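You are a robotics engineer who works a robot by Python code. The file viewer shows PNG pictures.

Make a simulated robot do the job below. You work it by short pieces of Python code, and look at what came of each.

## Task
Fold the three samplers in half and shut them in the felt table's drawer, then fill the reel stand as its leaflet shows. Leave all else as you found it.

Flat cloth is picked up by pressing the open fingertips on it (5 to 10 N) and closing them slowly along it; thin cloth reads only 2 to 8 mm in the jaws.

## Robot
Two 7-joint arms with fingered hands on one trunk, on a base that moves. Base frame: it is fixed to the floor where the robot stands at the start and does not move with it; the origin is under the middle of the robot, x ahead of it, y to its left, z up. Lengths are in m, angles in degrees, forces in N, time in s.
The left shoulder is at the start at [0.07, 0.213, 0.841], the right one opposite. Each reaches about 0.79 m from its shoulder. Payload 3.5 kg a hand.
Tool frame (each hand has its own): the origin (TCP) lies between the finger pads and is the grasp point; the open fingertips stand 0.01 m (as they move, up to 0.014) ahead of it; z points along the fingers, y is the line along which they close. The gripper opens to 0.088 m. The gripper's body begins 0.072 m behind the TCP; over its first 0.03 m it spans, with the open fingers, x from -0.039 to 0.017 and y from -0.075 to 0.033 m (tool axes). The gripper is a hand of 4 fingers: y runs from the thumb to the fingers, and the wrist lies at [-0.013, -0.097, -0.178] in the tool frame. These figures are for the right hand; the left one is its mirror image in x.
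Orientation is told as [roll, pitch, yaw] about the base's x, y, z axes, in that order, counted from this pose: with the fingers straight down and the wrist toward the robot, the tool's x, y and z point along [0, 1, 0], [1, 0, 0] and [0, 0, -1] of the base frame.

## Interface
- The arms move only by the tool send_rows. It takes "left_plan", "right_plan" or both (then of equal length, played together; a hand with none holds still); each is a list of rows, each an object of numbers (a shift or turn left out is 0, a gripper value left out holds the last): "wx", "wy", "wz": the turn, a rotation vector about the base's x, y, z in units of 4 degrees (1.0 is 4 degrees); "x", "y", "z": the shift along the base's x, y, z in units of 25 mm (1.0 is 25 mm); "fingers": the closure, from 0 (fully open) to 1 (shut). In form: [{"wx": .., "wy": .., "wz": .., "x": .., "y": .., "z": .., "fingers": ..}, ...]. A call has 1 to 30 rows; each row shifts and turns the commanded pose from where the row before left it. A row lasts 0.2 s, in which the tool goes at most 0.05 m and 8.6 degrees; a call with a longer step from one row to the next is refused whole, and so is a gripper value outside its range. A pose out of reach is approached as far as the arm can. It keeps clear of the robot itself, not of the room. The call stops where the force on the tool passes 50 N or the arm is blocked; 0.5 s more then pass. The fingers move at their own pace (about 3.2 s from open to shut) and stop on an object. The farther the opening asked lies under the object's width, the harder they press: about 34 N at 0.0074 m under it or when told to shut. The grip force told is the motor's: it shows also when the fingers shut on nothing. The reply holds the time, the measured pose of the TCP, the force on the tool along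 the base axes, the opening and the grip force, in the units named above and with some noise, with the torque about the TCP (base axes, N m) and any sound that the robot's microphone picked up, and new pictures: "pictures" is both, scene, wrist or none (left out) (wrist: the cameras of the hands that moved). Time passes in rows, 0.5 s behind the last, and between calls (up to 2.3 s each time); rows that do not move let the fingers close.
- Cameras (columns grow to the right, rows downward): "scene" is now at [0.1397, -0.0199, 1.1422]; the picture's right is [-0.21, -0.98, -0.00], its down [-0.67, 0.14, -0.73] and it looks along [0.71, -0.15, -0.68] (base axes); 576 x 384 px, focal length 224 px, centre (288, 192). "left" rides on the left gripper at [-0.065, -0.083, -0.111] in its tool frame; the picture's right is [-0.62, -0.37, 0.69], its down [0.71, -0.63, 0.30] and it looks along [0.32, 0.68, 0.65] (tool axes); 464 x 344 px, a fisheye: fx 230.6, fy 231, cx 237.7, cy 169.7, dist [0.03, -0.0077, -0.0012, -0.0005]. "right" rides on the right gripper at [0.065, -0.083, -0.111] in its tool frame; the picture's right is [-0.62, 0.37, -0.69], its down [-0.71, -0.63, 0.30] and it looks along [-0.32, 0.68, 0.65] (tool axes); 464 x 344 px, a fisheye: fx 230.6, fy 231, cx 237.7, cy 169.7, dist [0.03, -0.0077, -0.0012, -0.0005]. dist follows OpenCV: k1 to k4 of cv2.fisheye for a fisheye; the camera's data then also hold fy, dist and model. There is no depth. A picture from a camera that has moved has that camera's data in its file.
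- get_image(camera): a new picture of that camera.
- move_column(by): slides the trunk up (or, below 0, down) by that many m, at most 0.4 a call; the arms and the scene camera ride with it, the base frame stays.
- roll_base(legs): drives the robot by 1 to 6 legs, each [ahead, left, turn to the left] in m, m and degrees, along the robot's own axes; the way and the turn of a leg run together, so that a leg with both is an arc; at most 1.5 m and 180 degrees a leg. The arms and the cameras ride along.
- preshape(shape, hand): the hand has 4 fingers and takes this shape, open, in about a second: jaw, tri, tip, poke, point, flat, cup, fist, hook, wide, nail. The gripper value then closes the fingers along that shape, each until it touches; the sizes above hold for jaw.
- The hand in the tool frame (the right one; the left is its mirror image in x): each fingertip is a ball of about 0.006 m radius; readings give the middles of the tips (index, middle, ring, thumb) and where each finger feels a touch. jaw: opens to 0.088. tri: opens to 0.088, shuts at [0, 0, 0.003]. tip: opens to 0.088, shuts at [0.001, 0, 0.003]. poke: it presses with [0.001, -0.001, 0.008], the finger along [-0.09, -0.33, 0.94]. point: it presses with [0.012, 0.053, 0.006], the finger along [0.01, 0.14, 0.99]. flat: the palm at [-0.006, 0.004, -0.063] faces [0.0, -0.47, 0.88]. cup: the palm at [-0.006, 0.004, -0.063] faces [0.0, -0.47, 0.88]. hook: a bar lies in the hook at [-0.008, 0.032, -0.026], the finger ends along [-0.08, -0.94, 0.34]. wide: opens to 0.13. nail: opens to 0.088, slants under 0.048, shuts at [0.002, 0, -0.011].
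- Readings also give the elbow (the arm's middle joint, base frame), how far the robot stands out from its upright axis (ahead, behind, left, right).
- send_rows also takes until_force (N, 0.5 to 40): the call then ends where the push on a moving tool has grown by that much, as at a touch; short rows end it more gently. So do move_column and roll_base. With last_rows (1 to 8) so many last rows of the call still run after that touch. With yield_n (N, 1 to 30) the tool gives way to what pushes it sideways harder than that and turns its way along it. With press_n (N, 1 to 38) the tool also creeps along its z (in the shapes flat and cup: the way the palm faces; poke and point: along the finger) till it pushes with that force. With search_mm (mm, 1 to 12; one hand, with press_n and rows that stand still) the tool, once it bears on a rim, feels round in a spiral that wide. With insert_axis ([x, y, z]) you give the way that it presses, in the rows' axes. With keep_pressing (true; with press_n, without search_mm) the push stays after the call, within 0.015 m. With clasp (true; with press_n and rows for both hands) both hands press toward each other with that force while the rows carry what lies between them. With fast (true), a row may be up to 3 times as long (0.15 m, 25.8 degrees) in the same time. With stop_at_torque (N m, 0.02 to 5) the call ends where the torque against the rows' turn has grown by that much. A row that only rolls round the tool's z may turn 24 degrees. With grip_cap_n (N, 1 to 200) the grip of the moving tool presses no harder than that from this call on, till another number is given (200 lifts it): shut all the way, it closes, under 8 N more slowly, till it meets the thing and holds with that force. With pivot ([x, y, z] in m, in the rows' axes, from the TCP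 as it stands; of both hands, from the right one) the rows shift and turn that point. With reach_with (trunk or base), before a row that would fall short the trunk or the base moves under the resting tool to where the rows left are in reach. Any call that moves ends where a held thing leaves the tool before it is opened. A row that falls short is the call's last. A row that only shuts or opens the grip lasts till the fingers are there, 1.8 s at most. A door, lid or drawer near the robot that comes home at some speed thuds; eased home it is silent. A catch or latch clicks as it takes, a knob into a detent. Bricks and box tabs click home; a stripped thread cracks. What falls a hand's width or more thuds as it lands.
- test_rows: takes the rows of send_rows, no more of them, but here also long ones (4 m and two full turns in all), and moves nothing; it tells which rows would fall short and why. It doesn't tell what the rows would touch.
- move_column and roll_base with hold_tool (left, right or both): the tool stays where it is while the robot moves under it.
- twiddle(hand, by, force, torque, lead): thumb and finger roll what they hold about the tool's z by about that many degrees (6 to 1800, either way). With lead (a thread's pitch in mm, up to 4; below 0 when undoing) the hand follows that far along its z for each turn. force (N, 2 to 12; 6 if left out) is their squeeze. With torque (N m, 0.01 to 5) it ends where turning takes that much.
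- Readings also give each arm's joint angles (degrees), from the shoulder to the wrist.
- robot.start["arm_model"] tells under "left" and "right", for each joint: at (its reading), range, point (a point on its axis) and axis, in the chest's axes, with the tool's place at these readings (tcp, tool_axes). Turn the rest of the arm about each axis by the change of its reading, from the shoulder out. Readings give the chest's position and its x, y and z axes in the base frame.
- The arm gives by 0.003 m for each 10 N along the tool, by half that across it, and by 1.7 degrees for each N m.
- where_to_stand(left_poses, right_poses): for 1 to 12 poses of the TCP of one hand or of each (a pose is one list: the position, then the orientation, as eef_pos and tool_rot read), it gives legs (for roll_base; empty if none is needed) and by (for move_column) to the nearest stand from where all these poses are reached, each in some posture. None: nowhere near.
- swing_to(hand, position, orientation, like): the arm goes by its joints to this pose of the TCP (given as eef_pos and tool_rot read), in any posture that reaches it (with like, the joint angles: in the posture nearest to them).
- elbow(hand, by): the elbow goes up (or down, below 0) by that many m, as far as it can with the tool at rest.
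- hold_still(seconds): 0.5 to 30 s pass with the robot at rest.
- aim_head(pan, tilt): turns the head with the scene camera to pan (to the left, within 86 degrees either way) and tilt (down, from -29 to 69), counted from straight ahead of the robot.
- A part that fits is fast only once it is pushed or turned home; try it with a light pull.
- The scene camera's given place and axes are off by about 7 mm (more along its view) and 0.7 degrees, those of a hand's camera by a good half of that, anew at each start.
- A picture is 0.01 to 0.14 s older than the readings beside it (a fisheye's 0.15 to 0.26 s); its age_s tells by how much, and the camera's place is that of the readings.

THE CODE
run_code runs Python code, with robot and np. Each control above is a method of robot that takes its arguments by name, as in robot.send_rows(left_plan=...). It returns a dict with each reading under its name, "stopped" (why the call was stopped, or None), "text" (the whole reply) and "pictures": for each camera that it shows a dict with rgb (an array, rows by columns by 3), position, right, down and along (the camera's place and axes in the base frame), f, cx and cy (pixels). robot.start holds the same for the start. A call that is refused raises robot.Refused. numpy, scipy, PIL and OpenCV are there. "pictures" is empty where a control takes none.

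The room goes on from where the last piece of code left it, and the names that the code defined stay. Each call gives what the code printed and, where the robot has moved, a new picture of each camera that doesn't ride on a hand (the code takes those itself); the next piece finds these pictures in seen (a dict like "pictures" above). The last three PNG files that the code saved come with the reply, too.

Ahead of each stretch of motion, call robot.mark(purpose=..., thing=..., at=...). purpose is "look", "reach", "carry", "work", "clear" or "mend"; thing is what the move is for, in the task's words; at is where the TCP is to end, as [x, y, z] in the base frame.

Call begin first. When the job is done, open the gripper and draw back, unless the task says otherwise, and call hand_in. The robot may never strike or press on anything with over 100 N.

Request:
begin()

```text
The code runs in /workdir/runs/start0.
clock: 0.0
left_eef_pos: [0.516, 0.0069, 0.8857]
left_tool_rot: [-0.1, 0.0, -0.3]
left_ft_force: [0.0, 0.0, 0.0]
left_moment: [0.0, 0.0, 0.0]
left_grip_width: 0.0876
left_grasp_force: 0.0
left_shape: jaw
left_fingertips: [[-0.0051, 0.0488, 0.0018], [0.0093, 0.0504, 0.0026], [0.0234, 0.0497, -0.0001], [0.0001, -0.0502, 0.0011]]
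left_joint angles: [151.4, 2.4, 59.4, 83.3, 63.0, -27.4, -9.3]
left_elbow: [0.2252, 0.201, 1.0939]
right_eef_pos: [0.3729, -0.4227, 0.8678]
right_tool_rot: [0.2, -0.1, 0.4]
right_ft_force: [0.0, 0.0, 0.0]
right_moment: [0.0, 0.0, 0.0]
right_grip_width: 0.0876
right_grasp_force: 0.0
right_shape: jaw
right_fingertips: [[0.0049, 0.0487, 0.0022], [-0.0085, 0.0501, 0.0028], [-0.0231, 0.0505, -0.0002], [0.0, -0.0502, 0.0012]]
right_joint angles: [158.8, -6.4, -79.8, 110.0, -72.9, -27.3, -15.1]
right_elbow: [0.1818, -0.2079, 1.116]
trunk travel left (down, up): [-0.404, 0.436]
robot x, y, heading: [0.0023, 0.0015, -0.0]
stands out: [0.58, 0.26, 0.28, 0.48]
chest position: [0.0021, -0.0008, 0.8408]
chest axes: [[1.0, 0.0, -0.0024], [0.0, 1.0, 0.001], [0.0024, -0.001, 1.0]]
head pan, tilt: [-12.2, 42.9]
at 0 s; pictures: scene
```

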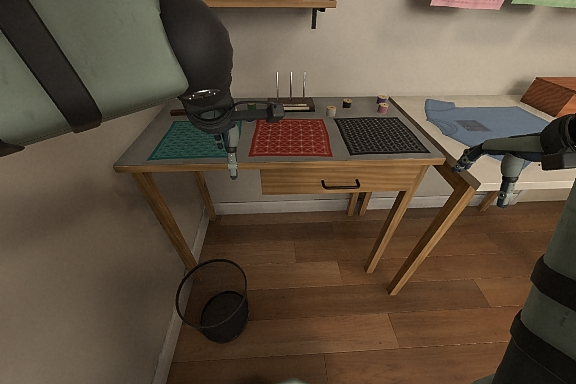

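```python
import numpy as np, cv2, os, json
from PIL import Image
print(robot.start.keys())
print([m for m in dir(robot) if not m.startswith('_')])
s=robot.start
print(s['text'] if 'text' in s else '')
print(s['arm_model'])
for k,p in s['pictures'].items():
    print(k,{a:b for a,b in p.items() if a!='rgb'})
def save(rgb,name,scale=1,crop=None):
    im=Image.fromarray(np.asarray(rgb).astype(np.uint8))
    if crop: im=im.crop(crop)
    if scale!=1: im=im.resize((int(im.width*scale),int(im.height*scale)),Image.LANCZOS)
    im.save(name)
r=robot.get_image(camera='scene')
print(r.keys())
save(r['pictures']['scene']['rgb'],'a.png',4,(100,50,460,240))
rl=robot.get_image(camera='left'); rr=robot.get_image(camera='right')
save(rl['pictures']['left']['rgb'],'b.png',2); save(rr['pictures']['right']['rgb'],'c.png',2)
print({a:b for a,b in rl['pictures']['left'].items() if a!='rgb'})
print(os.getcwd(), os.listdir('.'))
```

```text
dict_keys(['stopped', 'text', 'clock', 'left_eef_pos', 'left_tool_rot', 'left_ft_force', 'left_moment', 'left_grip_width', 'left_grasp_force', 'left_shape', 'left_fingertips', 'left_joint angles', 'left_elbow', 'right_eef_pos', 'right_tool_rot', 'right_ft_force', 'right_moment', 'right_grip_width', 'right_grasp_force', 'right_shape', 'right_fingertips', 'right_joint angles', 'right_elbow', 'trunk travel left (down, up)', 'robot x, y, heading', 'stands out', 'chest position', 'chest axes', 'head pan, tilt', 'pictures', 'arm_model'])
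['Refused', 'start']
clock: 0.0
left_eef_pos: [0.516, 0.0069, 0.8857]
left_tool_rot: [-0.1, 0.0, -0.3]
left_ft_force: [0.0, 0.0, 0.0]
left_moment: [0.0, 0.0, 0.0]
left_grip_width: 0.0876
left_grasp_force: 0.0
left_shape: jaw
left_fingertips: [[-0.0051, 0.0488, 0.0018], [0.0093, 0.0504, 0.0026], [0.0234, 0.0497, -0.0001], [0.0001, -0.0502, 0.0011]]
left_joint angles: [151.4, 2.4, 59.4, 83.3, 63.0, -27.4, -9.3]
left_elbow: [0.2252, 0.201, 1.0939]
right_eef_pos: [0.3729, -0.4227, 0.8678]
right_tool_rot: [0.2, -0.1, 0.4]
right_ft_force: [0.0, 0.0, 0.0]
right_moment: [0.0, 0.0, 0.0]
right_grip_width: 0.0876
right_grasp_force: 0.0
right_shape: jaw
right_fingertips: [[0.0049, 0.0487, 0.0022], [-0.0085, 0.0501, 0.0028], [-0.0231, 0.0505, -0.0002], [0.0, -0.0502, 0.0012]]
right_joint angles: [158.8, -6.4, -79.8, 110.0, -72.9, -27.3, -15.1]
right_elbow: [0.1818, -0.2079, 1.116]
trunk travel left (down, up): [-0.404, 0.436]
robot x, y, heading: [0.0023, 0.0015, -0.0]
stands out: [0.58, 0.26, 0.28, 0.48]
chest position: [0.0021, -0.0008, 0.8408]
chest axes: [[1.0, 0.0, -0.0024], [0.0, 1.0, 0.001], [0.0024, -0.001, 1.0]]
head pan, tilt: [-12.2, 42.9]
{'left': {'at': [151.36, 2.45, 59.39, 83.25, 63.0, -27.44, -9.27], 'range': [[-66.0, 170.0], [-23.0, 147.0], [-147.0, 147.0], [2.0, 144.0], [-84.0, 84.0], [-115.0, 115.0], [-172.0, 172.0]], 'point': [[0.068, 0.1463, 0.0002], [0.068, 0.2138, 0.0001], [0.1102, 0.2176, 0.0778], [0.2221, 0.2018, 0.2531], [0.3489, 0.0178, 0.2558], [0.414, 0.0227, 0.2246], [0.4473, 0.0223, 0.1808]], 'axis': [[0.0, -1.0, 0.001], [-0.8788, 0.0005, 0.4771], [-0.4767, -0.0436, -0.878], [0.746, 0.5083, -0.4303], [0.4188, 0.1444, 0.8966], [0.1227, -0.9872, 0.1017], [-0.6056, 0.0067, 0.7958]], 'slides': [False, False, False, False, False, False, False], 'tcp': [0.5116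, 0.0088, 0.0473], 'tool_axes': [[0.0056, 1.0, -0.0042], [1.0, -0.0056, 0.0048], [0.0047, -0.0042, -1.0]]}, 'right': {'at': [158.79, -6.37, -79.79, 110.05, -72.95, -27.27, -15.15], 'range': [[-66.0, 170.0], [-23.0, 147.0], [-147.0, 147.0], [2.0, 144.0], [-84.0, 84.0], [-115.0, 115.0], [-172.0, 172.0]], 'point': [[0.068, -0.1445, 0.0005], [0.068, -0.212, 0.0005], [0.0996, -0.2021, 0.0826], [0.1793, -0.2073, 0.2753], [0.2065, -0.426, 0.2386], [0.271, -0.4342, 0.2069], [0.3044, -0.4339, 0.1632]], 'axis': [[0.0, -1.0, 0.001], [0.9331, -0.0004, -0.3595], [0.3573, 0.1119, 0.9273], [0.9113, 0.1758, -0.3724], [-0.4058, 0.2302, -0.8845], [-0.2005, -0.9666, -0.1595], [0.6066, 0.0054, -0.795]], 'slides': [False, False, False, False, False, False, False], 'tcp': [0.3689, -0.4207, 0.0297], 'tool_axes': [[-0.0075, 1.0, 0.0011], [1.0, 0.0074, 0.0061], [0.0061, 0.0011, -1.0]]}}
scene {'position': array([ 0.1397, -0.0199,  1.1422]), 'right': array([-2.107e-01, -9.776e-01, -5.000e-04]), 'down': array([-0.6674,  0.1442, -0.7306]), 'along': array([ 0.7143, -0.1536, -0.6828]), 'f': 224.4, 'cx': 288.0, 'cy': 192.0, 'age_s': 0.033}
right {'position': array([ 0.2878, -0.3586,  0.9795]), 'right': array([ 0.3721, -0.6196,  0.6911]), 'down': array([-0.6239, -0.7182, -0.308 ]), 'along': array([ 0.6872, -0.3165, -0.6539]), 'f': 230.6, 'cx': 237.7, 'cy': 169.7, 'fy': 231.0, 'dist': array([ 0.03  , -0.0077, -0.0012, -0.0005]), 'model': 'fisheye', 'age_s': 0.161}
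left {'position': array([ 0.4328, -0.058 ,  0.9973]), 'right': array([-0.3713, -0.6189, -0.6921]), 'down': array([-0.6264,  0.7172, -0.3054]), 'along': array([ 0.6855,  0.3201, -0.654 ]), 'f': 230.6, 'cx': 237.7, 'cy': 169.7, 'fy': 231.0, 'dist': array([ 0.03  , -0.0077, -0.0012, -0.0005]), 'model': 'fisheye', 'age_s': 0.198}
dict_keys(['stopped', 'text', 'taken', 'pictures'])
{'position': array([ 0.4328, -0.058 ,  0.9973]), 'right': array([-0.3713, -0.6189, -0.6921]), 'down': array([-0.6264,  0.7172, -0.3054]), 'along': array([ 0.6855,  0.3201, -0.654 ]), 'f': 230.6, 'cx': 237.7, 'cy': 169.7, 'fy': 231.0, 'dist': array([ 0.03  , -0.0077, -0.0012, -0.0005]), 'model': 'fisheye', 'age_s': 0.198}
/workdir/runs/start0 ['now.json', '.link', '.new', 'a.png', '.mark', 'c.png', '.shown', 'printed.txt', 'pics', 'b.png']
at 0 s; pictures: a.png, b.png, c.png
```

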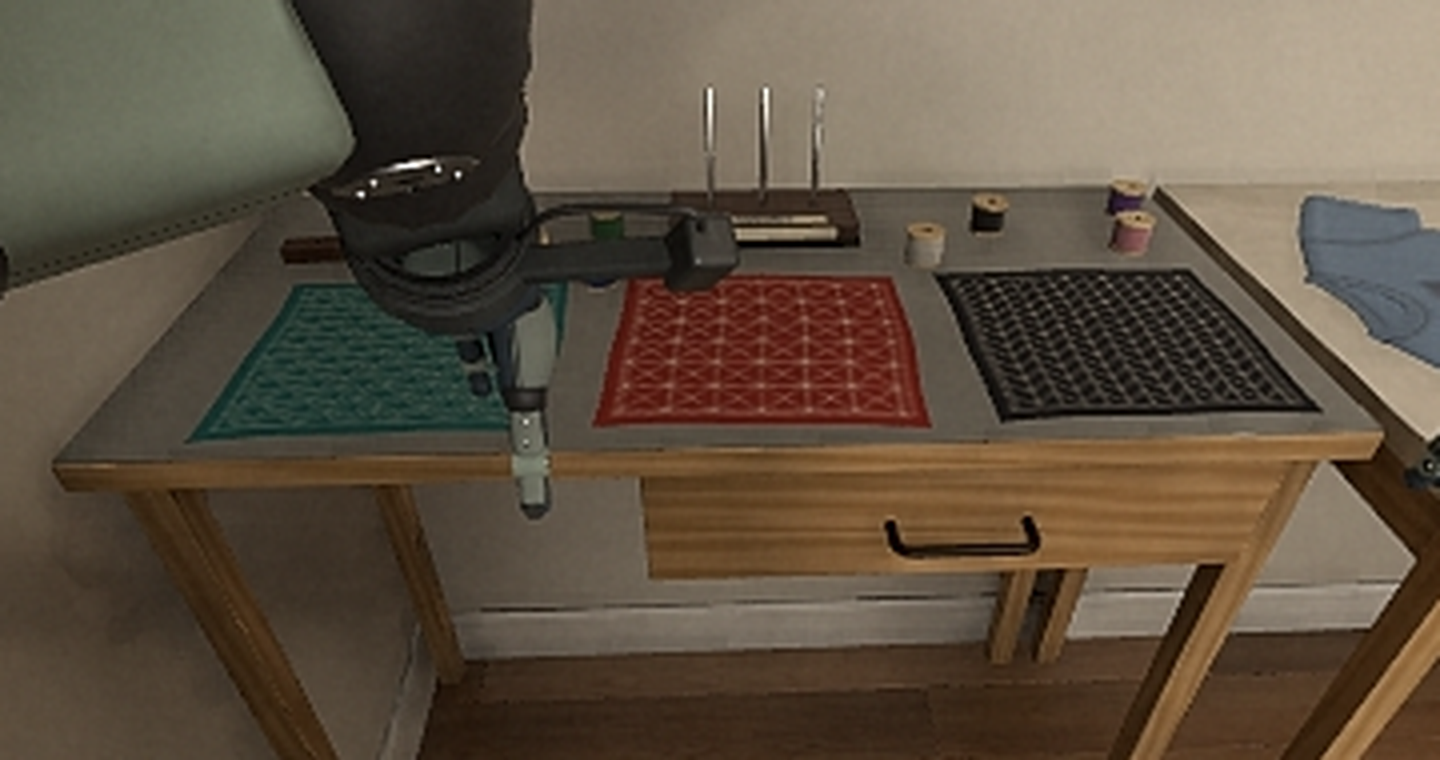

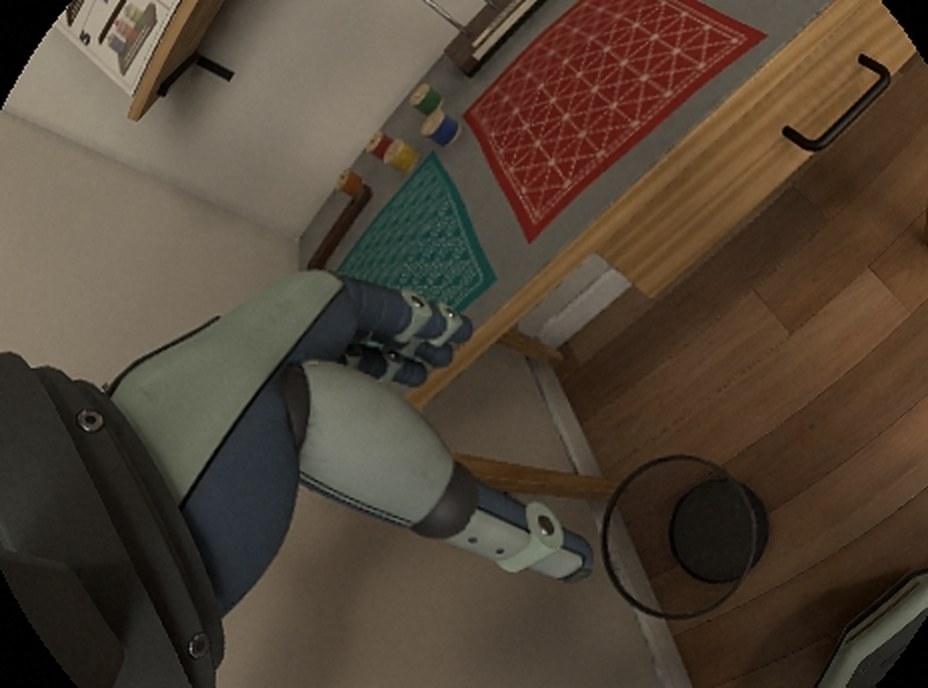

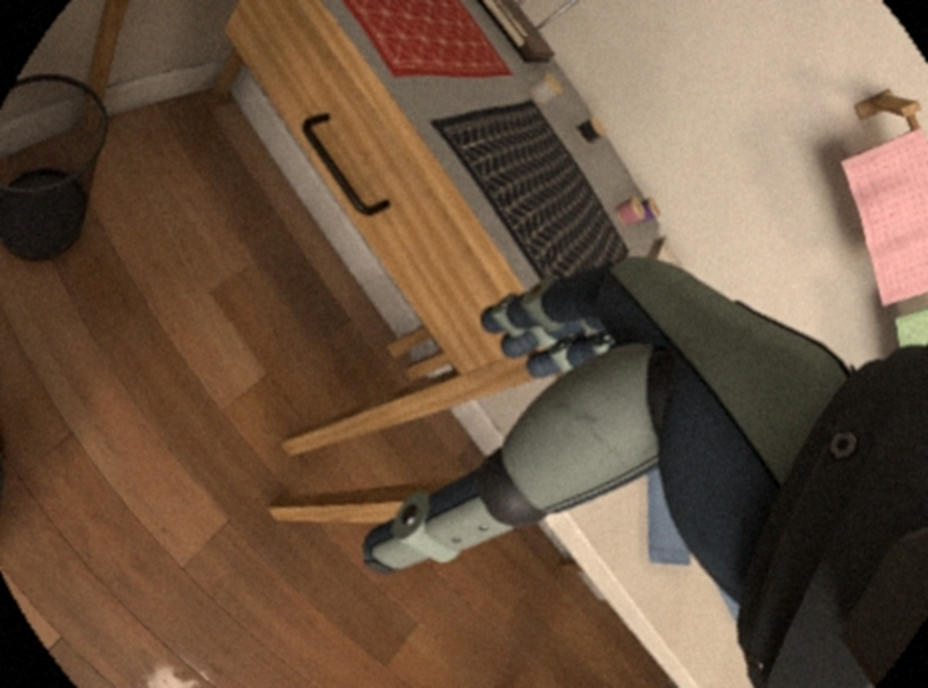

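```python
from scipy.spatial.transform import Rotation as Rot
np.set_printoptions(precision=4,suppress=True,linewidth=160)
def ray(p,u,v):
    x=(u-p['cx'])/p['f']; y=(v-p['cy'])/p.get('fy',p['f'])
    if p.get('model')=='fisheye':
        td=np.hypot(x,y); k=p['dist']; th=td
        for _ in range(20):
            f=th*(1+k[0]*th**2+k[1]*th**4+k[2]*th**6+k[3]*th**8)-td
            df=1+3*k[0]*th**2+5*k[1]*th**4+7*k[2]*th**6+9*k[3]*th**8
            th-=f/df
        s=np.sin(th)/td if td>1e-9 else 1
        d=np.array([x*s,y*s,np.cos(th)])
    else: d=np.array([x,y,1.])
    w=d[0]*np.array(p['right'])+d[1]*np.array(p['down'])+d[2]*np.array(p['along'])
    return np.array(p['position']),w/np.linalg.norm(w)
def proj(p,X):
    d=np.array(X,float)-p['position']; c=np.stack([d@p['right'],d@p['down'],d@p['along']],-1)
    if p.get('model')=='fisheye':
        r=np.hypot(c[...,0],c[...,1]); th=np.arctan2(r,c[...,2]); k=p['dist']
        td=th*(1+k[0]*th**2+k[1]*th**4+k[2]*th**6+k[3]*th**8)
        s=td/np.maximum(r,1e-9)
        return np.stack([p['cx']+p['f']*c[...,0]*s,p['cy']+p['fy']*c[...,1]*s],-1)
    return np.stack([p['cx']+p['f']*c[...,0]/c[...,2],p['cy']+p['f']*c[...,1]/c[...,2]],-1)
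def onz(p,u,v,z):
    o,d=ray(p,u,v); return o+d*(z-o[2])/d[2]
def tri(*obs):
    A=np.zeros((3,3));b=np.zeros(3);rs=[]
    for p,u,v in obs:
        o,d=ray(p,u,v);M=np.eye(3)-np.outer(d,d);A+=M;b+=M@o;rs.append((o,M))
    X=np.linalg.solve(A,b)
    return X,[round(float(np.linalg.norm(M@(X-o))),4) for o,M in rs]
S0=r['pictures']['scene'];L0=rl['pictures']['left'];R0=rr['pictures']['right']
def s4(u,v): return (S0,100+(u+.5)/4-.5,50+(v+.5)/4-.5)
def h2(p,u,v): return (p,(u+.5)/2-.5,(v+.5)/2-.5)
print('red NL',tri(s4(594,425),h2(L0,530,241)))
print('red NR',tri(s4(931,427),h2(L0,767,35),h2(R0,394,76)))
print('red FL',tri(s4(628,279),h2(L0,464,117)))
print('red FR',tri(s4(892,277),h2(R0,512,73)))
print('blk NL',tri(s4(1001,421),h2(R0,431,121)))
print('blk FL',tri(s4(936,273),h2(R0,533,100)))
print('handle L',tri(s4(890,524),h2(L0,787,131),h2(R0,326,119)))
print('handle R',tri(s4(1028,520),h2(L0,862,59),h2(R0,386,205)))
print('drawer BL',tri(s4(650,578),h2(L0,652,298),h2(R0,226,33)))
robot.mark(purpose='look',thing='leaflet on the shelf',at=[0.516,0.007,0.886])
r=robot.aim_head(pan=-3,tilt=5)
S1=r['pictures']['scene']
save(S1['rgb'],'a.png',2.5)
```

```text
red NL (array([ 0.6938, -0.025 ,  0.7752]), [0.0037, 0.0037])
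red NR (array([ 0.6522, -0.2625,  0.7674]), [0.0018, 0.0008, 0.0012])
red FL (array([ 1.0144, -0.0781,  0.7309]), [0.0042, 0.0042])
red FR (array([ 0.8823, -0.3098,  0.7727]), [0.002, 0.002])
blk NL (array([ 0.6472, -0.316 ,  0.769 ]), [0.0009, 0.0009])
blk FL (array([ 0.8863, -0.3545,  0.7707]), [0.0018, 0.0018])
handle L (array([ 0.6476, -0.2405,  0.6812]), [0.0022, 0.0004, 0.002])
handle R (array([ 0.6301, -0.3478,  0.682 ]), [0.0016, 0.0009, 0.0015])
drawer BL (array([ 0.6825, -0.0533,  0.6244]), [0.0062, 0.0042, 0.0024])
at 1 s; pictures: scene, a.png
```

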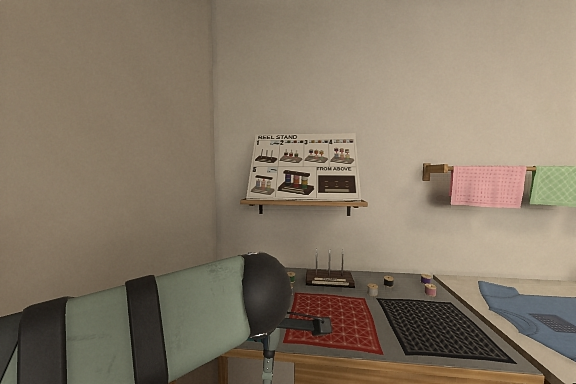

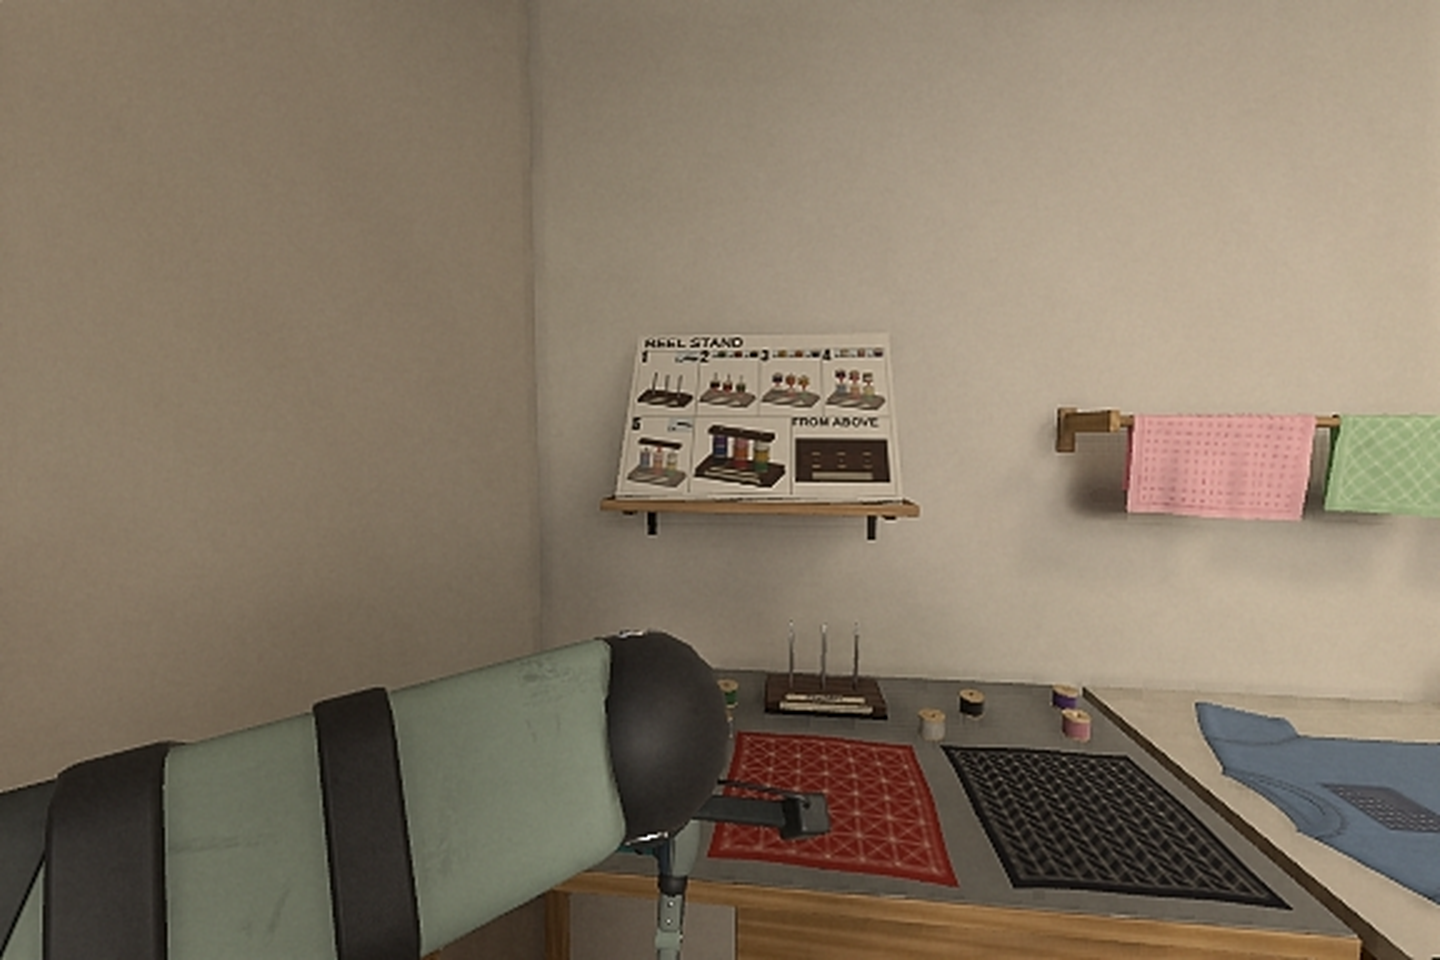

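```python
def avg(cam,n=8):
    ps=[robot.get_image(camera=cam)['pictures'][cam] for _ in range(n)]
    p=dict(ps[-1]); p['rgb']=np.mean([q['rgb'].astype(float) for q in ps],0); return p
def bright(rgb,g=0.75,k=1.1): return np.clip(255*k*(np.asarray(rgb,float)/255)**g,0,255)
S1=avg('scene',10)
save(bright(S1['rgb'],0.9,1.3),'a.png',11,(240,128,370,205))
ZT=0.77
for n,(u,v) in dict(tNL=(53,464),tNR=(1383,432),tFR=(1153,187),tF2=(535,191),tL2=(272,205),tealNL=(187,441),tealFL=(297,285),tealFR=(568,284),redNL=(594,425),redNR=(931,427),redFL=(628,279),redFR=(892,277),bNL=(1001,421),bNR=(1322,410),bFL=(936,273),bFR=(1190,269)).items():
    print(n,onz(*s4(u,v),ZT))
def topview(p,z,x0,x1,y0,y1,res=0.001,R=None):
    # rows: far (x1) to near (x0); columns: left (y1) to right (y0)
    xs=np.arange(x1,x0,-res); ys=np.arange(y1,y0,-res)
    X,Y=np.meshgrid(xs,ys,indexing='ij'); P=np.stack([X,Y,np.full_like(X,z)],-1)
    if R is not None: P=R(P)
    uv=proj(p,P).astype(np.float32)
    return cv2.remap(np.asarray(p['rgb'],np.float32),uv[...,0],uv[...,1],cv2.INTER_CUBIC).clip(0,255)
save(bright(topview(S0,ZT,0.4,1.25,-0.8,0.45)),'b.png')
save(bright(topview(L0,ZT,0.4,1.25,-0.8,0.45)),'c.png')
```

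```text
tNL [0.7369 0.3497 0.77  ]
tNR [ 0.5755 -0.5811  0.77  ]
tFR [ 1.0459 -0.671   0.77  ]
tF2 [1.18   0.0035 0.77  ]
tL2 [1.1992 0.2813 0.77  ]
tealNL [0.7469 0.2653 0.77  ]
tealFL [0.9922 0.2259 0.77  ]
tealFR [ 0.9415 -0.0178  0.77  ]
redNL [ 0.7056 -0.0219  0.77  ]
redNR [ 0.6509 -0.2627  0.77  ]
redFL [ 0.9401 -0.0729  0.77  ]
redFR [ 0.8922 -0.314   0.77  ]
bNL [ 0.6474 -0.3159  0.77  ]
bNR [ 0.6102 -0.557   0.77  ]
bFL [ 0.8915 -0.3571  0.77  ]
bFR [ 0.8488 -0.5948  0.77  ]
at 1 s; pictures: a.png, b.png, c.png
```

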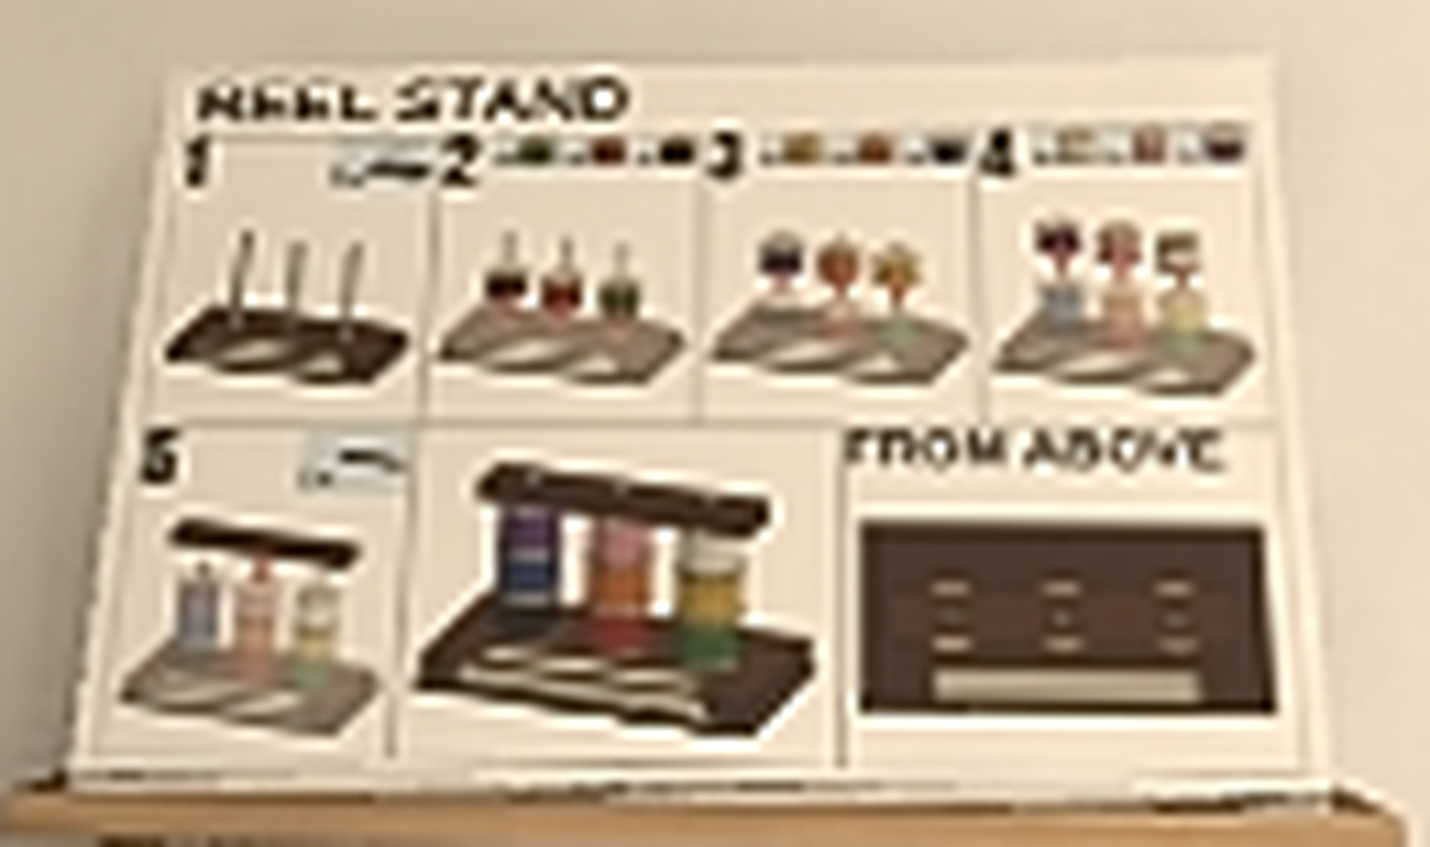

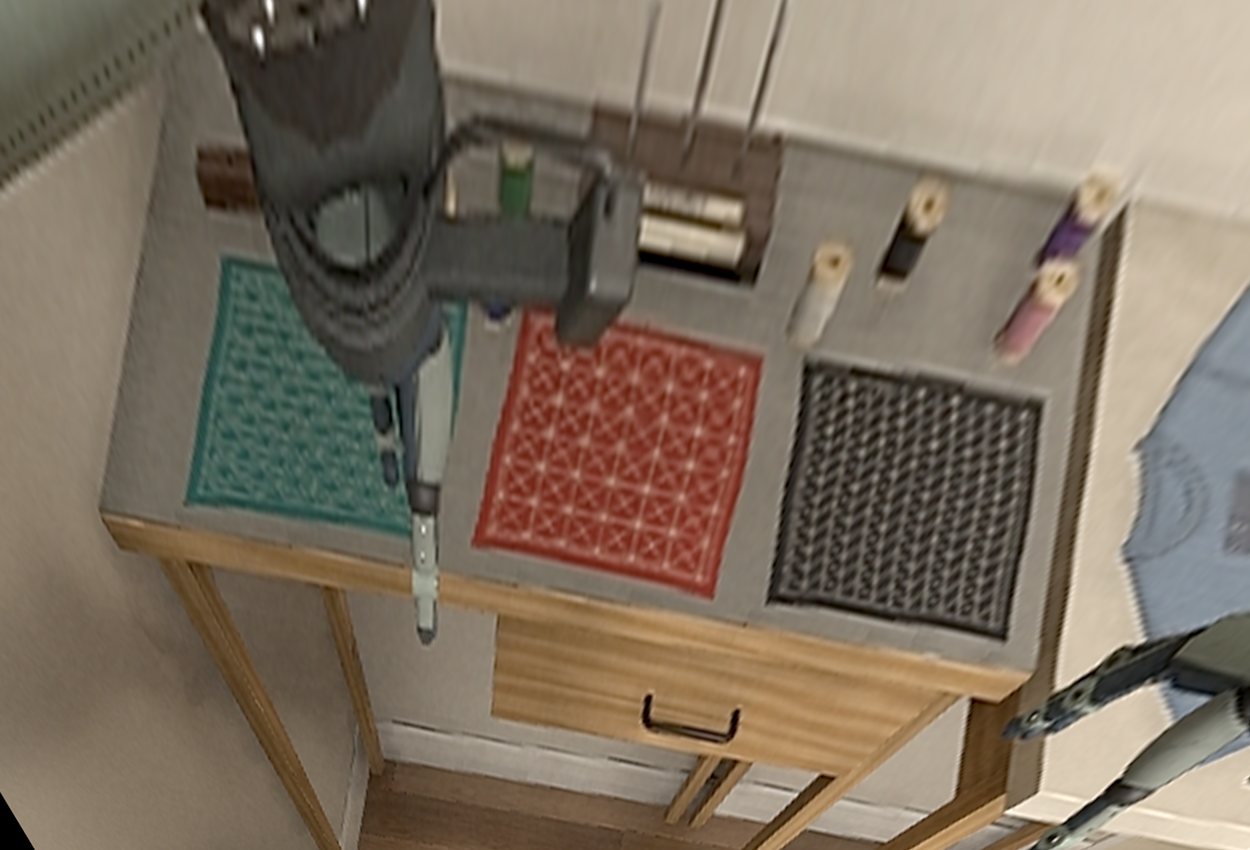

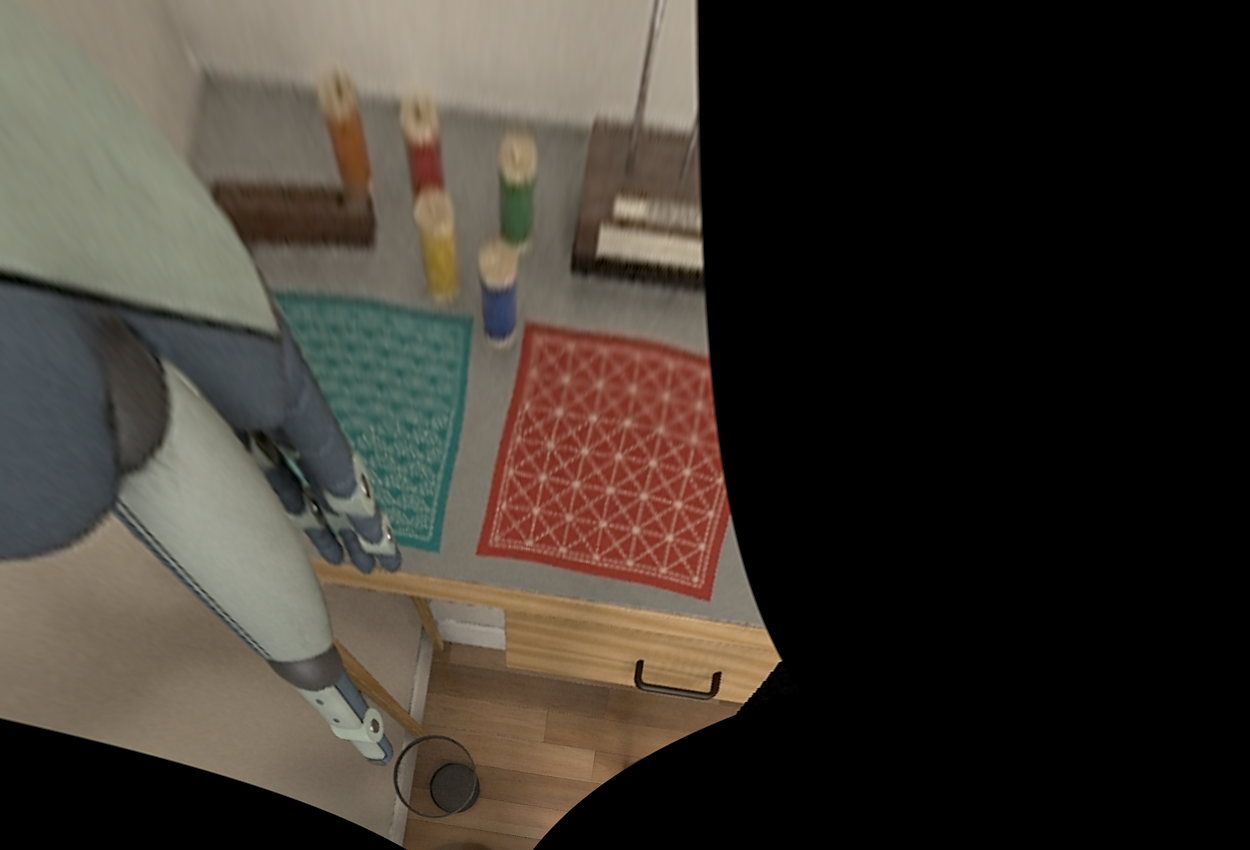

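```python
TH=np.radians(-9.84)
def setframe(th):
    global TH,RT
    TH=th; RT=np.array([[np.cos(th),-np.sin(th),0],[np.sin(th),np.cos(th),0],[0,0,1]])
setframe(TH)
def W(p): return np.asarray(p,float)@RT.T   # table axes -> base
def T(p): return np.asarray(p,float)@RT     # base -> table axes
for n,(u,v) in dict(tNL=(53,464),tNR=(1383,432),tFR=(1153,187),tF2=(535,191),tL2=(272,205),tealNL=(187,441),tealFL=(297,285),tealFR=(568,284),redNL=(594,425),redNR=(931,427),redFL=(628,279),redFR=(892,277),bNL=(1001,421),bNR=(1322,410),bFL=(936,273),bFR=(1190,269)).items():
    print(n,T(onz(*s4(u,v),ZT)))
print('floor pts')
for n,(u,v) in dict(basket=(225,322),wall1=(168,383),wall2=(207,222),back=(300,211),legFR=(369,272),legT2=(391,294),base=(288,379)).items():
    print(n,T(onz(S0,u,v,0)))
print('basket rim',T(tri((S0,211,292),h2(L0,682,536))[0]))
print('base front', T(onz(S0,288,379,0.25)),T(onz(S0,288,379,0.3)))
X,e=tri(s4(890,524),h2(L0,787,131),h2(R0,326,119));print('hL',T(X))
X,e=tri(s4(1028,520),h2(L0,862,59),h2(R0,386,205));print('hR',T(X))
X,e=tri(s4(903,551),h2(L0,812,146),h2(R0,309,126));print('hbarL',T(X),e)
X,e=tri(s4(1033,548),h2(L0,886,77),h2(R0,367,211));print('hbarR',T(X),e)
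X,e=tri(s4(650,578),h2(L0,652,298),h2(R0,226,33));print('dBL',T(X),e)
X,e=tri((S1,240.5,201.5),h2(L0,131,117));print('shelf L',T(X),e)
def onu(p,u_,v_,U):
    o,d=ray(p,u_,v_);o=T(o);d=T(d);return o+d*(U-o[0])/d[0]
print('shelf R',onu(S1,367.5,203,1.05),'brackets',onu(S1,260.5,213,1.15),onu(S1,348.5,215,1.15))
print('pins top',[onu(*s4(u,v),1.07) for u,v in [(710,88),(766,88),(820,88)]])
print('pins bottom',[T(onz(*s4(u,v),0.785)) for u,v in [(712,202),(764,202),(814,201)]])
print('drawer corners',onu(*s4(641,477),0.675),onu(*s4(650,578),0.675),onu(*s4(1237,562),0.675),onu(*s4(1286,462),0.675))
save(bright(S0['rgb']),'a.png',2.5)
import inspect
print(robot.where_to_stand(left_poses=[list(W([0.81,0.36,0.775]))+[0,0,-9.8],list(W([0.81,-0.22,0.775]))+[0,0,-9.8],list(W([0.5,-0.1,0.66]))+[0,0,-9.8]],right_poses=[list(W([0.81,0.18,0.775]))+[0,0,-9.8],list(W([0.81,-0.41,0.775]))+[0,0,-9.8],list(W([0.5,-0.3,0.66]))+[0,0,-9.8]]))
```

```text
tNL [0.6663 0.4705 0.77  ]
tNR [ 0.6663 -0.4742  0.77  ]
tFR [ 1.1452 -0.4823  0.77  ]
tF2 [1.1621 0.2051 0.77  ]
tL2 [1.1335 0.4821 0.77  ]
tealNL [0.6906 0.389  0.77  ]
tealFL [0.939  0.3922 0.77  ]
tealFR [0.9307 0.1434 0.77  ]
redNL [0.699 0.099 0.77 ]
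redNR [ 0.6862 -0.1476  0.77  ]
redFL [0.9388 0.0888 0.77  ]
redFR [ 0.9327 -0.1569  0.77  ]
bNL [ 0.6918 -0.2006  0.77  ]
bNR [ 0.6964 -0.4445  0.77  ]
bFL [ 0.9394 -0.1995  0.77  ]
bFR [ 0.9379 -0.441   0.77  ]
floor pts
basket [0.4986 0.2805 0.    ]
wall1 [0.2908 0.4674 0.    ]
wall2 [1.0976 0.4949 0.    ]
back [ 1.1689 -0.1189  0.    ]
legFR [ 0.7127 -0.4557  0.    ]
legT2 [ 0.5926 -0.5304  0.    ]
base [ 0.2839 -0.001   0.    ]
basket rim [0.5214 0.273  0.2655]
base front [0.2526 0.0002 0.25  ] [0.2464 0.0004 0.3   ]
hL [ 0.6792 -0.1263  0.6812]
hR [ 0.6803 -0.235   0.682 ]
hbarL [ 0.6521 -0.1306  0.6799] [0.0011, 0.0008, 0.0004]
hbarR [ 0.6522 -0.2324  0.68  ] [0.0012, 0.0005, 0.0012]
dBL [0.6815 0.0642 0.6244] [0.0062, 0.0042, 0.0024]
shelf L [0.9808 0.3047 1.0932] [0.0001, 0.0001]
shelf R [ 1.05   -0.1834  1.0856] brackets [1.15   0.2685 1.018 ] [ 1.15   -0.127   1.0176]
pins top [array([1.07  , 0.0078, 0.8961]), array([ 1.07  , -0.0451,  0.8955]), array([ 1.07  , -0.0963,  0.8949])]
pins bottom [array([1.0826, 0.0093, 0.785 ]), array([ 1.0803, -0.0445,  0.785 ]), array([ 1.0808, -0.0966,  0.785 ])]
drawer corners [0.675  0.066  0.7395] [0.675  0.0675 0.6365] [ 0.675  -0.4204  0.6359] [ 0.675  -0.4197  0.7385]
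{'stopped': None, 'text': 'legs: None\nby: None', 'legs': None, 'by': None, 'pictures': {}}
at 1 s; pictures: scene, a.png
```

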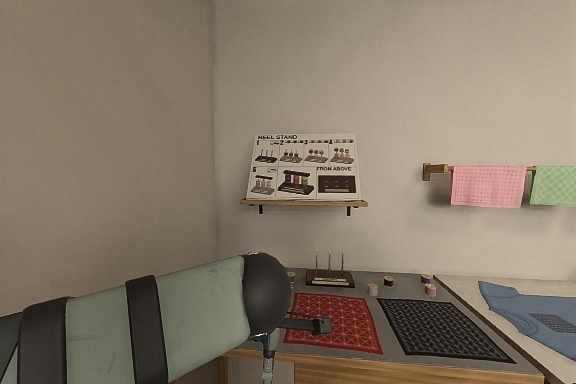

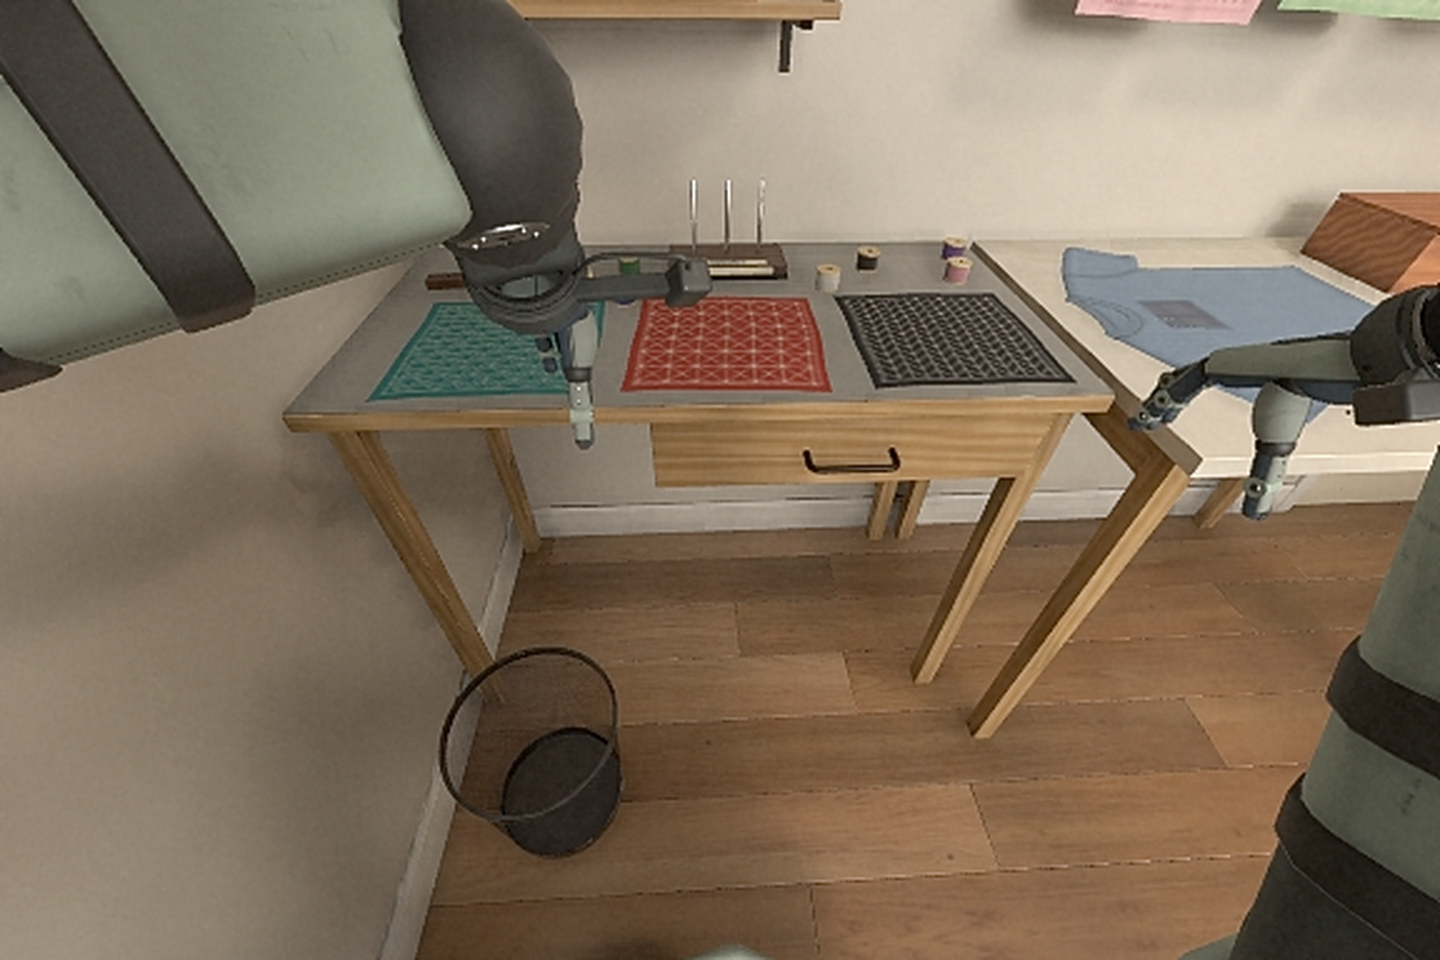

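```python
from scipy.optimize import least_squares
AM=robot.start['arm_model']
R00=np.array([[0,1,0],[1,0,0],[0,0,-1.]]).T
def rpy2R(rpy): return Rot.from_euler('xyz',rpy,degrees=True).as_matrix()@R00
def R2rpy(R): return Rot.from_matrix(R@R00.T).as_euler('xyz',degrees=True)
def rodr(a,t):
    K=np.array([[0,-a[2],a[1]],[a[2],0,-a[0]],[-a[1],a[0],0]]);return np.eye(3)+np.sin(t)*K+(1-np.cos(t))*K@K
def fk(h,q):
    m=AM[h];R=np.eye(3);t=np.zeros(3);pts=[]
    for i in range(7):
        a=np.array(m['axis'][i]);a=a/np.linalg.norm(a);p=np.array(m['point'][i])
        pts.append(R@p+t)
        Ri=rodr(a,np.radians(q[i]-m['at'][i]));ti=p-Ri@p
        t=R@ti+t;R=R@Ri
    return R@np.array(m['tcp'])+t,R@np.array(m['tool_axes']).T,np.array(pts)
def ik(h,p,R,q0,w=0.002):
    lo,hi=np.array(AM[h]['range']).T
    def f(q):
        P,Rr,_=fk(h,q)
        return np.r_[(P-p)*10,Rot.from_matrix(Rr@R.T).as_rotvec()*2,w*np.radians(q-q0)]
    s=least_squares(f,np.clip(q0,lo+3,hi-3),bounds=(lo+2,hi-2),x_scale=50)
    P,Rr,pts=fk(h,s.x)
    return s.x,np.linalg.norm(P-p),np.degrees(np.linalg.norm(Rot.from_matrix(Rr@R.T).as_rotvec())),pts
def chk(h,base,zc,p,rpy,q0=None,hd=0,pr=True,tag=''):
    # table axes; base=(u,v), chest height zc, heading hd relative to the table
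    Rb=Rot.from_euler('z',hd,degrees=True).as_matrix();c=np.array([base[0],base[1],zc])
    q0=np.array(AM[h]['at']) if q0 is None else q0
    q,e,ea,pts=ik(h,Rb.T@(np.array(p)-c),Rb.T@rpy2R(rpy),q0,0.02)
    el=Rb@pts[3]+c
    if pr: print(tag,h,np.round(p,3),rpy,'err %.3f %.1f'%(e,ea),'q',np.round(q),'elbow',np.round(el,2),'wrist',np.round(Rb@pts[4]+c,2))
    return q,e,ea
for base,zc in [((0.13,0.08),1.0),((0.15,-0.05),1.0),((0.15,-0.15),1.0),((0.15,-0.15),0.92)]:
    print(base,zc)
    for vc in [0.267,-0.03,-0.32]:
        chk('left',base,zc,[0.815,vc+0.09,0.775],[0,0,0]);chk('right',base,zc,[0.815,vc-0.09,0.775],[0,0,0])
    chk('left',base,zc,[0.55,-0.18+0.09,0.66],[0,0,0],tag='dr');chk('right',base,zc,[0.55,-0.18-0.09,0.66],[0,0,0],tag='dr')
```

```text
(0.13, 0.08) 1.0
 left [0.815 0.357 0.775] [0, 0, 0] err 0.000 0.0 q [112.  25.  35.  62.  29. -11. -39.] elbow [0.46 0.4  1.08] wrist [0.67 0.36 1.  ]
 right [0.815 0.177 0.775] [0, 0, 0] err 0.008 2.2 q [  75.  -21.  143.   23.   18.   62. -123.] elbow [ 0.46 -0.01  0.95] wrist [0.66 0.1  0.95]
 left [0.815 0.06  0.775] [0, 0, 0] err 0.000 0.0 q [102. -20.  30.  34.  39. -22. -13.] elbow [0.47 0.18 1.04] wrist [0.66 0.07 0.99]
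 right [ 0.815 -0.12   0.775] [0, 0, 0] err 0.000 0.0 q [111. -17. -39.  64. -33.  -7.  32.] elbow [ 0.47 -0.06  1.08] wrist [ 0.67 -0.14  1.01]
 left [ 0.815 -0.23   0.775] [0, 0, 0] err 0.101 23.9 q [ 72. -21. 113.  39.  24.  46. -84.] elbow [0.46 0.16 0.93] wrist [ 0.6  -0.01  0.93]
 right [ 0.815 -0.41   0.775] [0, 0, 0] err 0.003 0.9 q [ 91.  32.  18.  13.  -3. -47. -34.] elbow [ 0.45 -0.28  0.98] wrist [ 0.65 -0.39  0.96]
dr left [ 0.55 -0.09  0.66] [0, 0, 0] err 0.005 2.8 q [ 75. -21.  85.  70.  82.  50.  -2.] elbow [0.45 0.16 0.93] wrist [ 0.47 -0.06  0.91]
dr right [ 0.55 -0.27  0.66] [0, 0, 0] err 0.000 0.0 q [108.   1. -45. 119. -58.  37. -27.] elbow [ 0.48 -0.16  1.07] wrist [ 0.45 -0.3   0.91]
(0.15, -0.05) 1.0
 left [0.815 0.357 0.775] [0, 0, 0] err 0.000 0.0 q [112.  37.  32.  56.  23. -19. -52.] elbow [0.45 0.33 1.07] wrist [0.67 0.35 1.  ]
 right [0.815 0.177 0.775] [0, 0, 0] err 0.051 14.1 q [ 72. -21. 124.  37.  27.  56. -94.] elbow [ 0.48 -0.13  0.93] wrist [0.64 0.02 0.94]
 left [0.815 0.06  0.775] [0, 0, 0] err 0.000 0.0 q [113.   7.  41.  68.  38.  -3. -21.] elbow [0.5  0.18 1.09] wrist [0.67 0.07 1.01]
 right [ 0.815 -0.12   0.775] [0, 0, 0] err 0.000 0.0 q [120. -21.  -6.  69.  -4. -15.  22.] elbow [ 0.47 -0.16  1.11] wrist [ 0.66 -0.14  1.  ]
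 left [ 0.815 -0.23   0.775] [0, 0, 0] err 0.032 9.0 q [  72.  -21.  130.   34.   27.   60. -101.] elbow [0.48 0.04 0.94] wrist [ 0.65 -0.11  0.95]
 right [ 0.815 -0.41   0.775] [0, 0, 0] err 0.000 0.0 q [110.   4. -42.  59. -41.  -7.  17.] elbow [ 0.5  -0.3   1.08] wrist [ 0.67 -0.42  1.01]
dr left [ 0.55 -0.09  0.66] [0, 0, 0] err 0.000 0.0 q [111. -21.  48. 109.  60.  26.  39.] elbow [0.48 0.04 1.08] wrist [ 0.43 -0.1   0.9 ]
dr right [ 0.55 -0.27  0.66] [0, 0, 0] err 0.000 0.0 q [116. -21. -24. 133. -31.  49.   0.] elbow [ 0.48 -0.17  1.1 ] wrist [ 0.47 -0.28  0.91]
(0.15, -0.15) 1.0
 left [0.815 0.357 0.775] [0, 0, 0] err 0.000 0.1 q [ 97.  36.  28.  23.  11. -43. -51.] elbow [0.47 0.23 1.  ] wrist [0.66 0.33 0.98]
 right [0.815 0.177 0.775] [0, 0, 0] err 0.101 24.6 q [ 72. -21. 111.  42.  25.  47. -81.] elbow [ 0.47 -0.23  0.93] wrist [ 0.61 -0.05  0.93]
 left [0.815 0.06  0.775] [0, 0, 0] err 0.000 0.0 q [115.  21.  37.  72.  33.  -4. -31.] elbow [0.48 0.15 1.1 ] wrist [0.67 0.07 1.01]
 right [ 0.815 -0.12   0.775] [0, 0, 0] err 0.000 0.1 q [111. -21.  22.  50.  29. -21.   3.] elbow [ 0.48 -0.25  1.07] wrist [ 0.66 -0.13  0.99]
 left [ 0.815 -0.23   0.775] [0, 0, 0] err 0.000 0.1 q [ 84. -21. 128.  14.  43.  51. -94.] elbow [ 0.49 -0.06  0.99] wrist [ 0.69 -0.16  0.99]
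 right [ 0.815 -0.41   0.775] [0, 0, 0] err 0.000 0.0 q [113. -12. -41.  70. -37.  -2.  25.] elbow [ 0.5  -0.32  1.09] wrist [ 0.67 -0.42  1.01]
dr left [ 0.55 -0.09  0.66] [0, 0, 0] err 0.000 0.0 q [110.  -4.  42. 124.  57.  39.  34.] elbow [0.5  0.02 1.08] wrist [ 0.45 -0.1   0.91]
dr right [ 0.55 -0.27  0.66] [0, 0, 0] err 0.000 0.1 q [124. -21.  13. 131.  19.  42.  33.] elbow [ 0.46 -0.25  1.13] wrist [ 0.45 -0.26  0.91]
(0.15, -0.15) 0.92
 left [0.815 0.357 0.775] [0, 0, 0] err 0.000 0.1 q [107.  35.  21.  23.  14. -49. -49.] elbow [0.46 0.22 0.97] wrist [0.66 0.33 0.97]
 right [0.815 0.177 0.775] [0, 0, 0] err 0.096 26.6 q [ 80. -21. 115.  43.  34.  48. -75.] elbow [ 0.48 -0.23  0.89] wrist [ 0.62 -0.06  0.92]
 left [0.815 0.06  0.775] [0, 0, 0] err 0.000 0.0 q [123.  20.  39.  71.  39. -11. -32.] elbow [0.47 0.15 1.06] wrist [0.67 0.07 1.  ]
 right [ 0.815 -0.12   0.775] [0, 0, 0] err 0.000 0.1 q [121. -21.  21.  51.  27. -30.   4.] elbow [ 0.47 -0.25  1.04] wrist [ 0.65 -0.14  0.98]
 left [ 0.815 -0.23   0.775] [0, 0, 0] err 0.010 3.4 q [110. -21.  51.  33.  54. -15. -24.] elbow [ 0.48 -0.06  0.99] wrist [ 0.65 -0.21  0.99]
 right [ 0.815 -0.41   0.775] [0, 0, 0] err 0.000 0.0 q [121. -12. -43.  69. -43. -10.  26.] elbow [ 0.48 -0.32  1.06] wrist [ 0.67 -0.43  1.  ]
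dr left [ 0.55 -0.09  0.66] [0, 0, 0] err 0.000 0.0 q [126.  -0.  49. 132.  57.  27.  35.] elbow [0.47 0.04 1.08] wrist [ 0.44 -0.1   0.91]
dr right [ 0.55 -0.27  0.66] [0, 0, 0] err 0.000 0.1 q [144. -21.  14. 139.   9.  32.  29.] elbow [ 0.4  -0.25  1.13] wrist [ 0.44 -0.26  0.91]
at 1 s; pictures: none, as the robot has not moved
```

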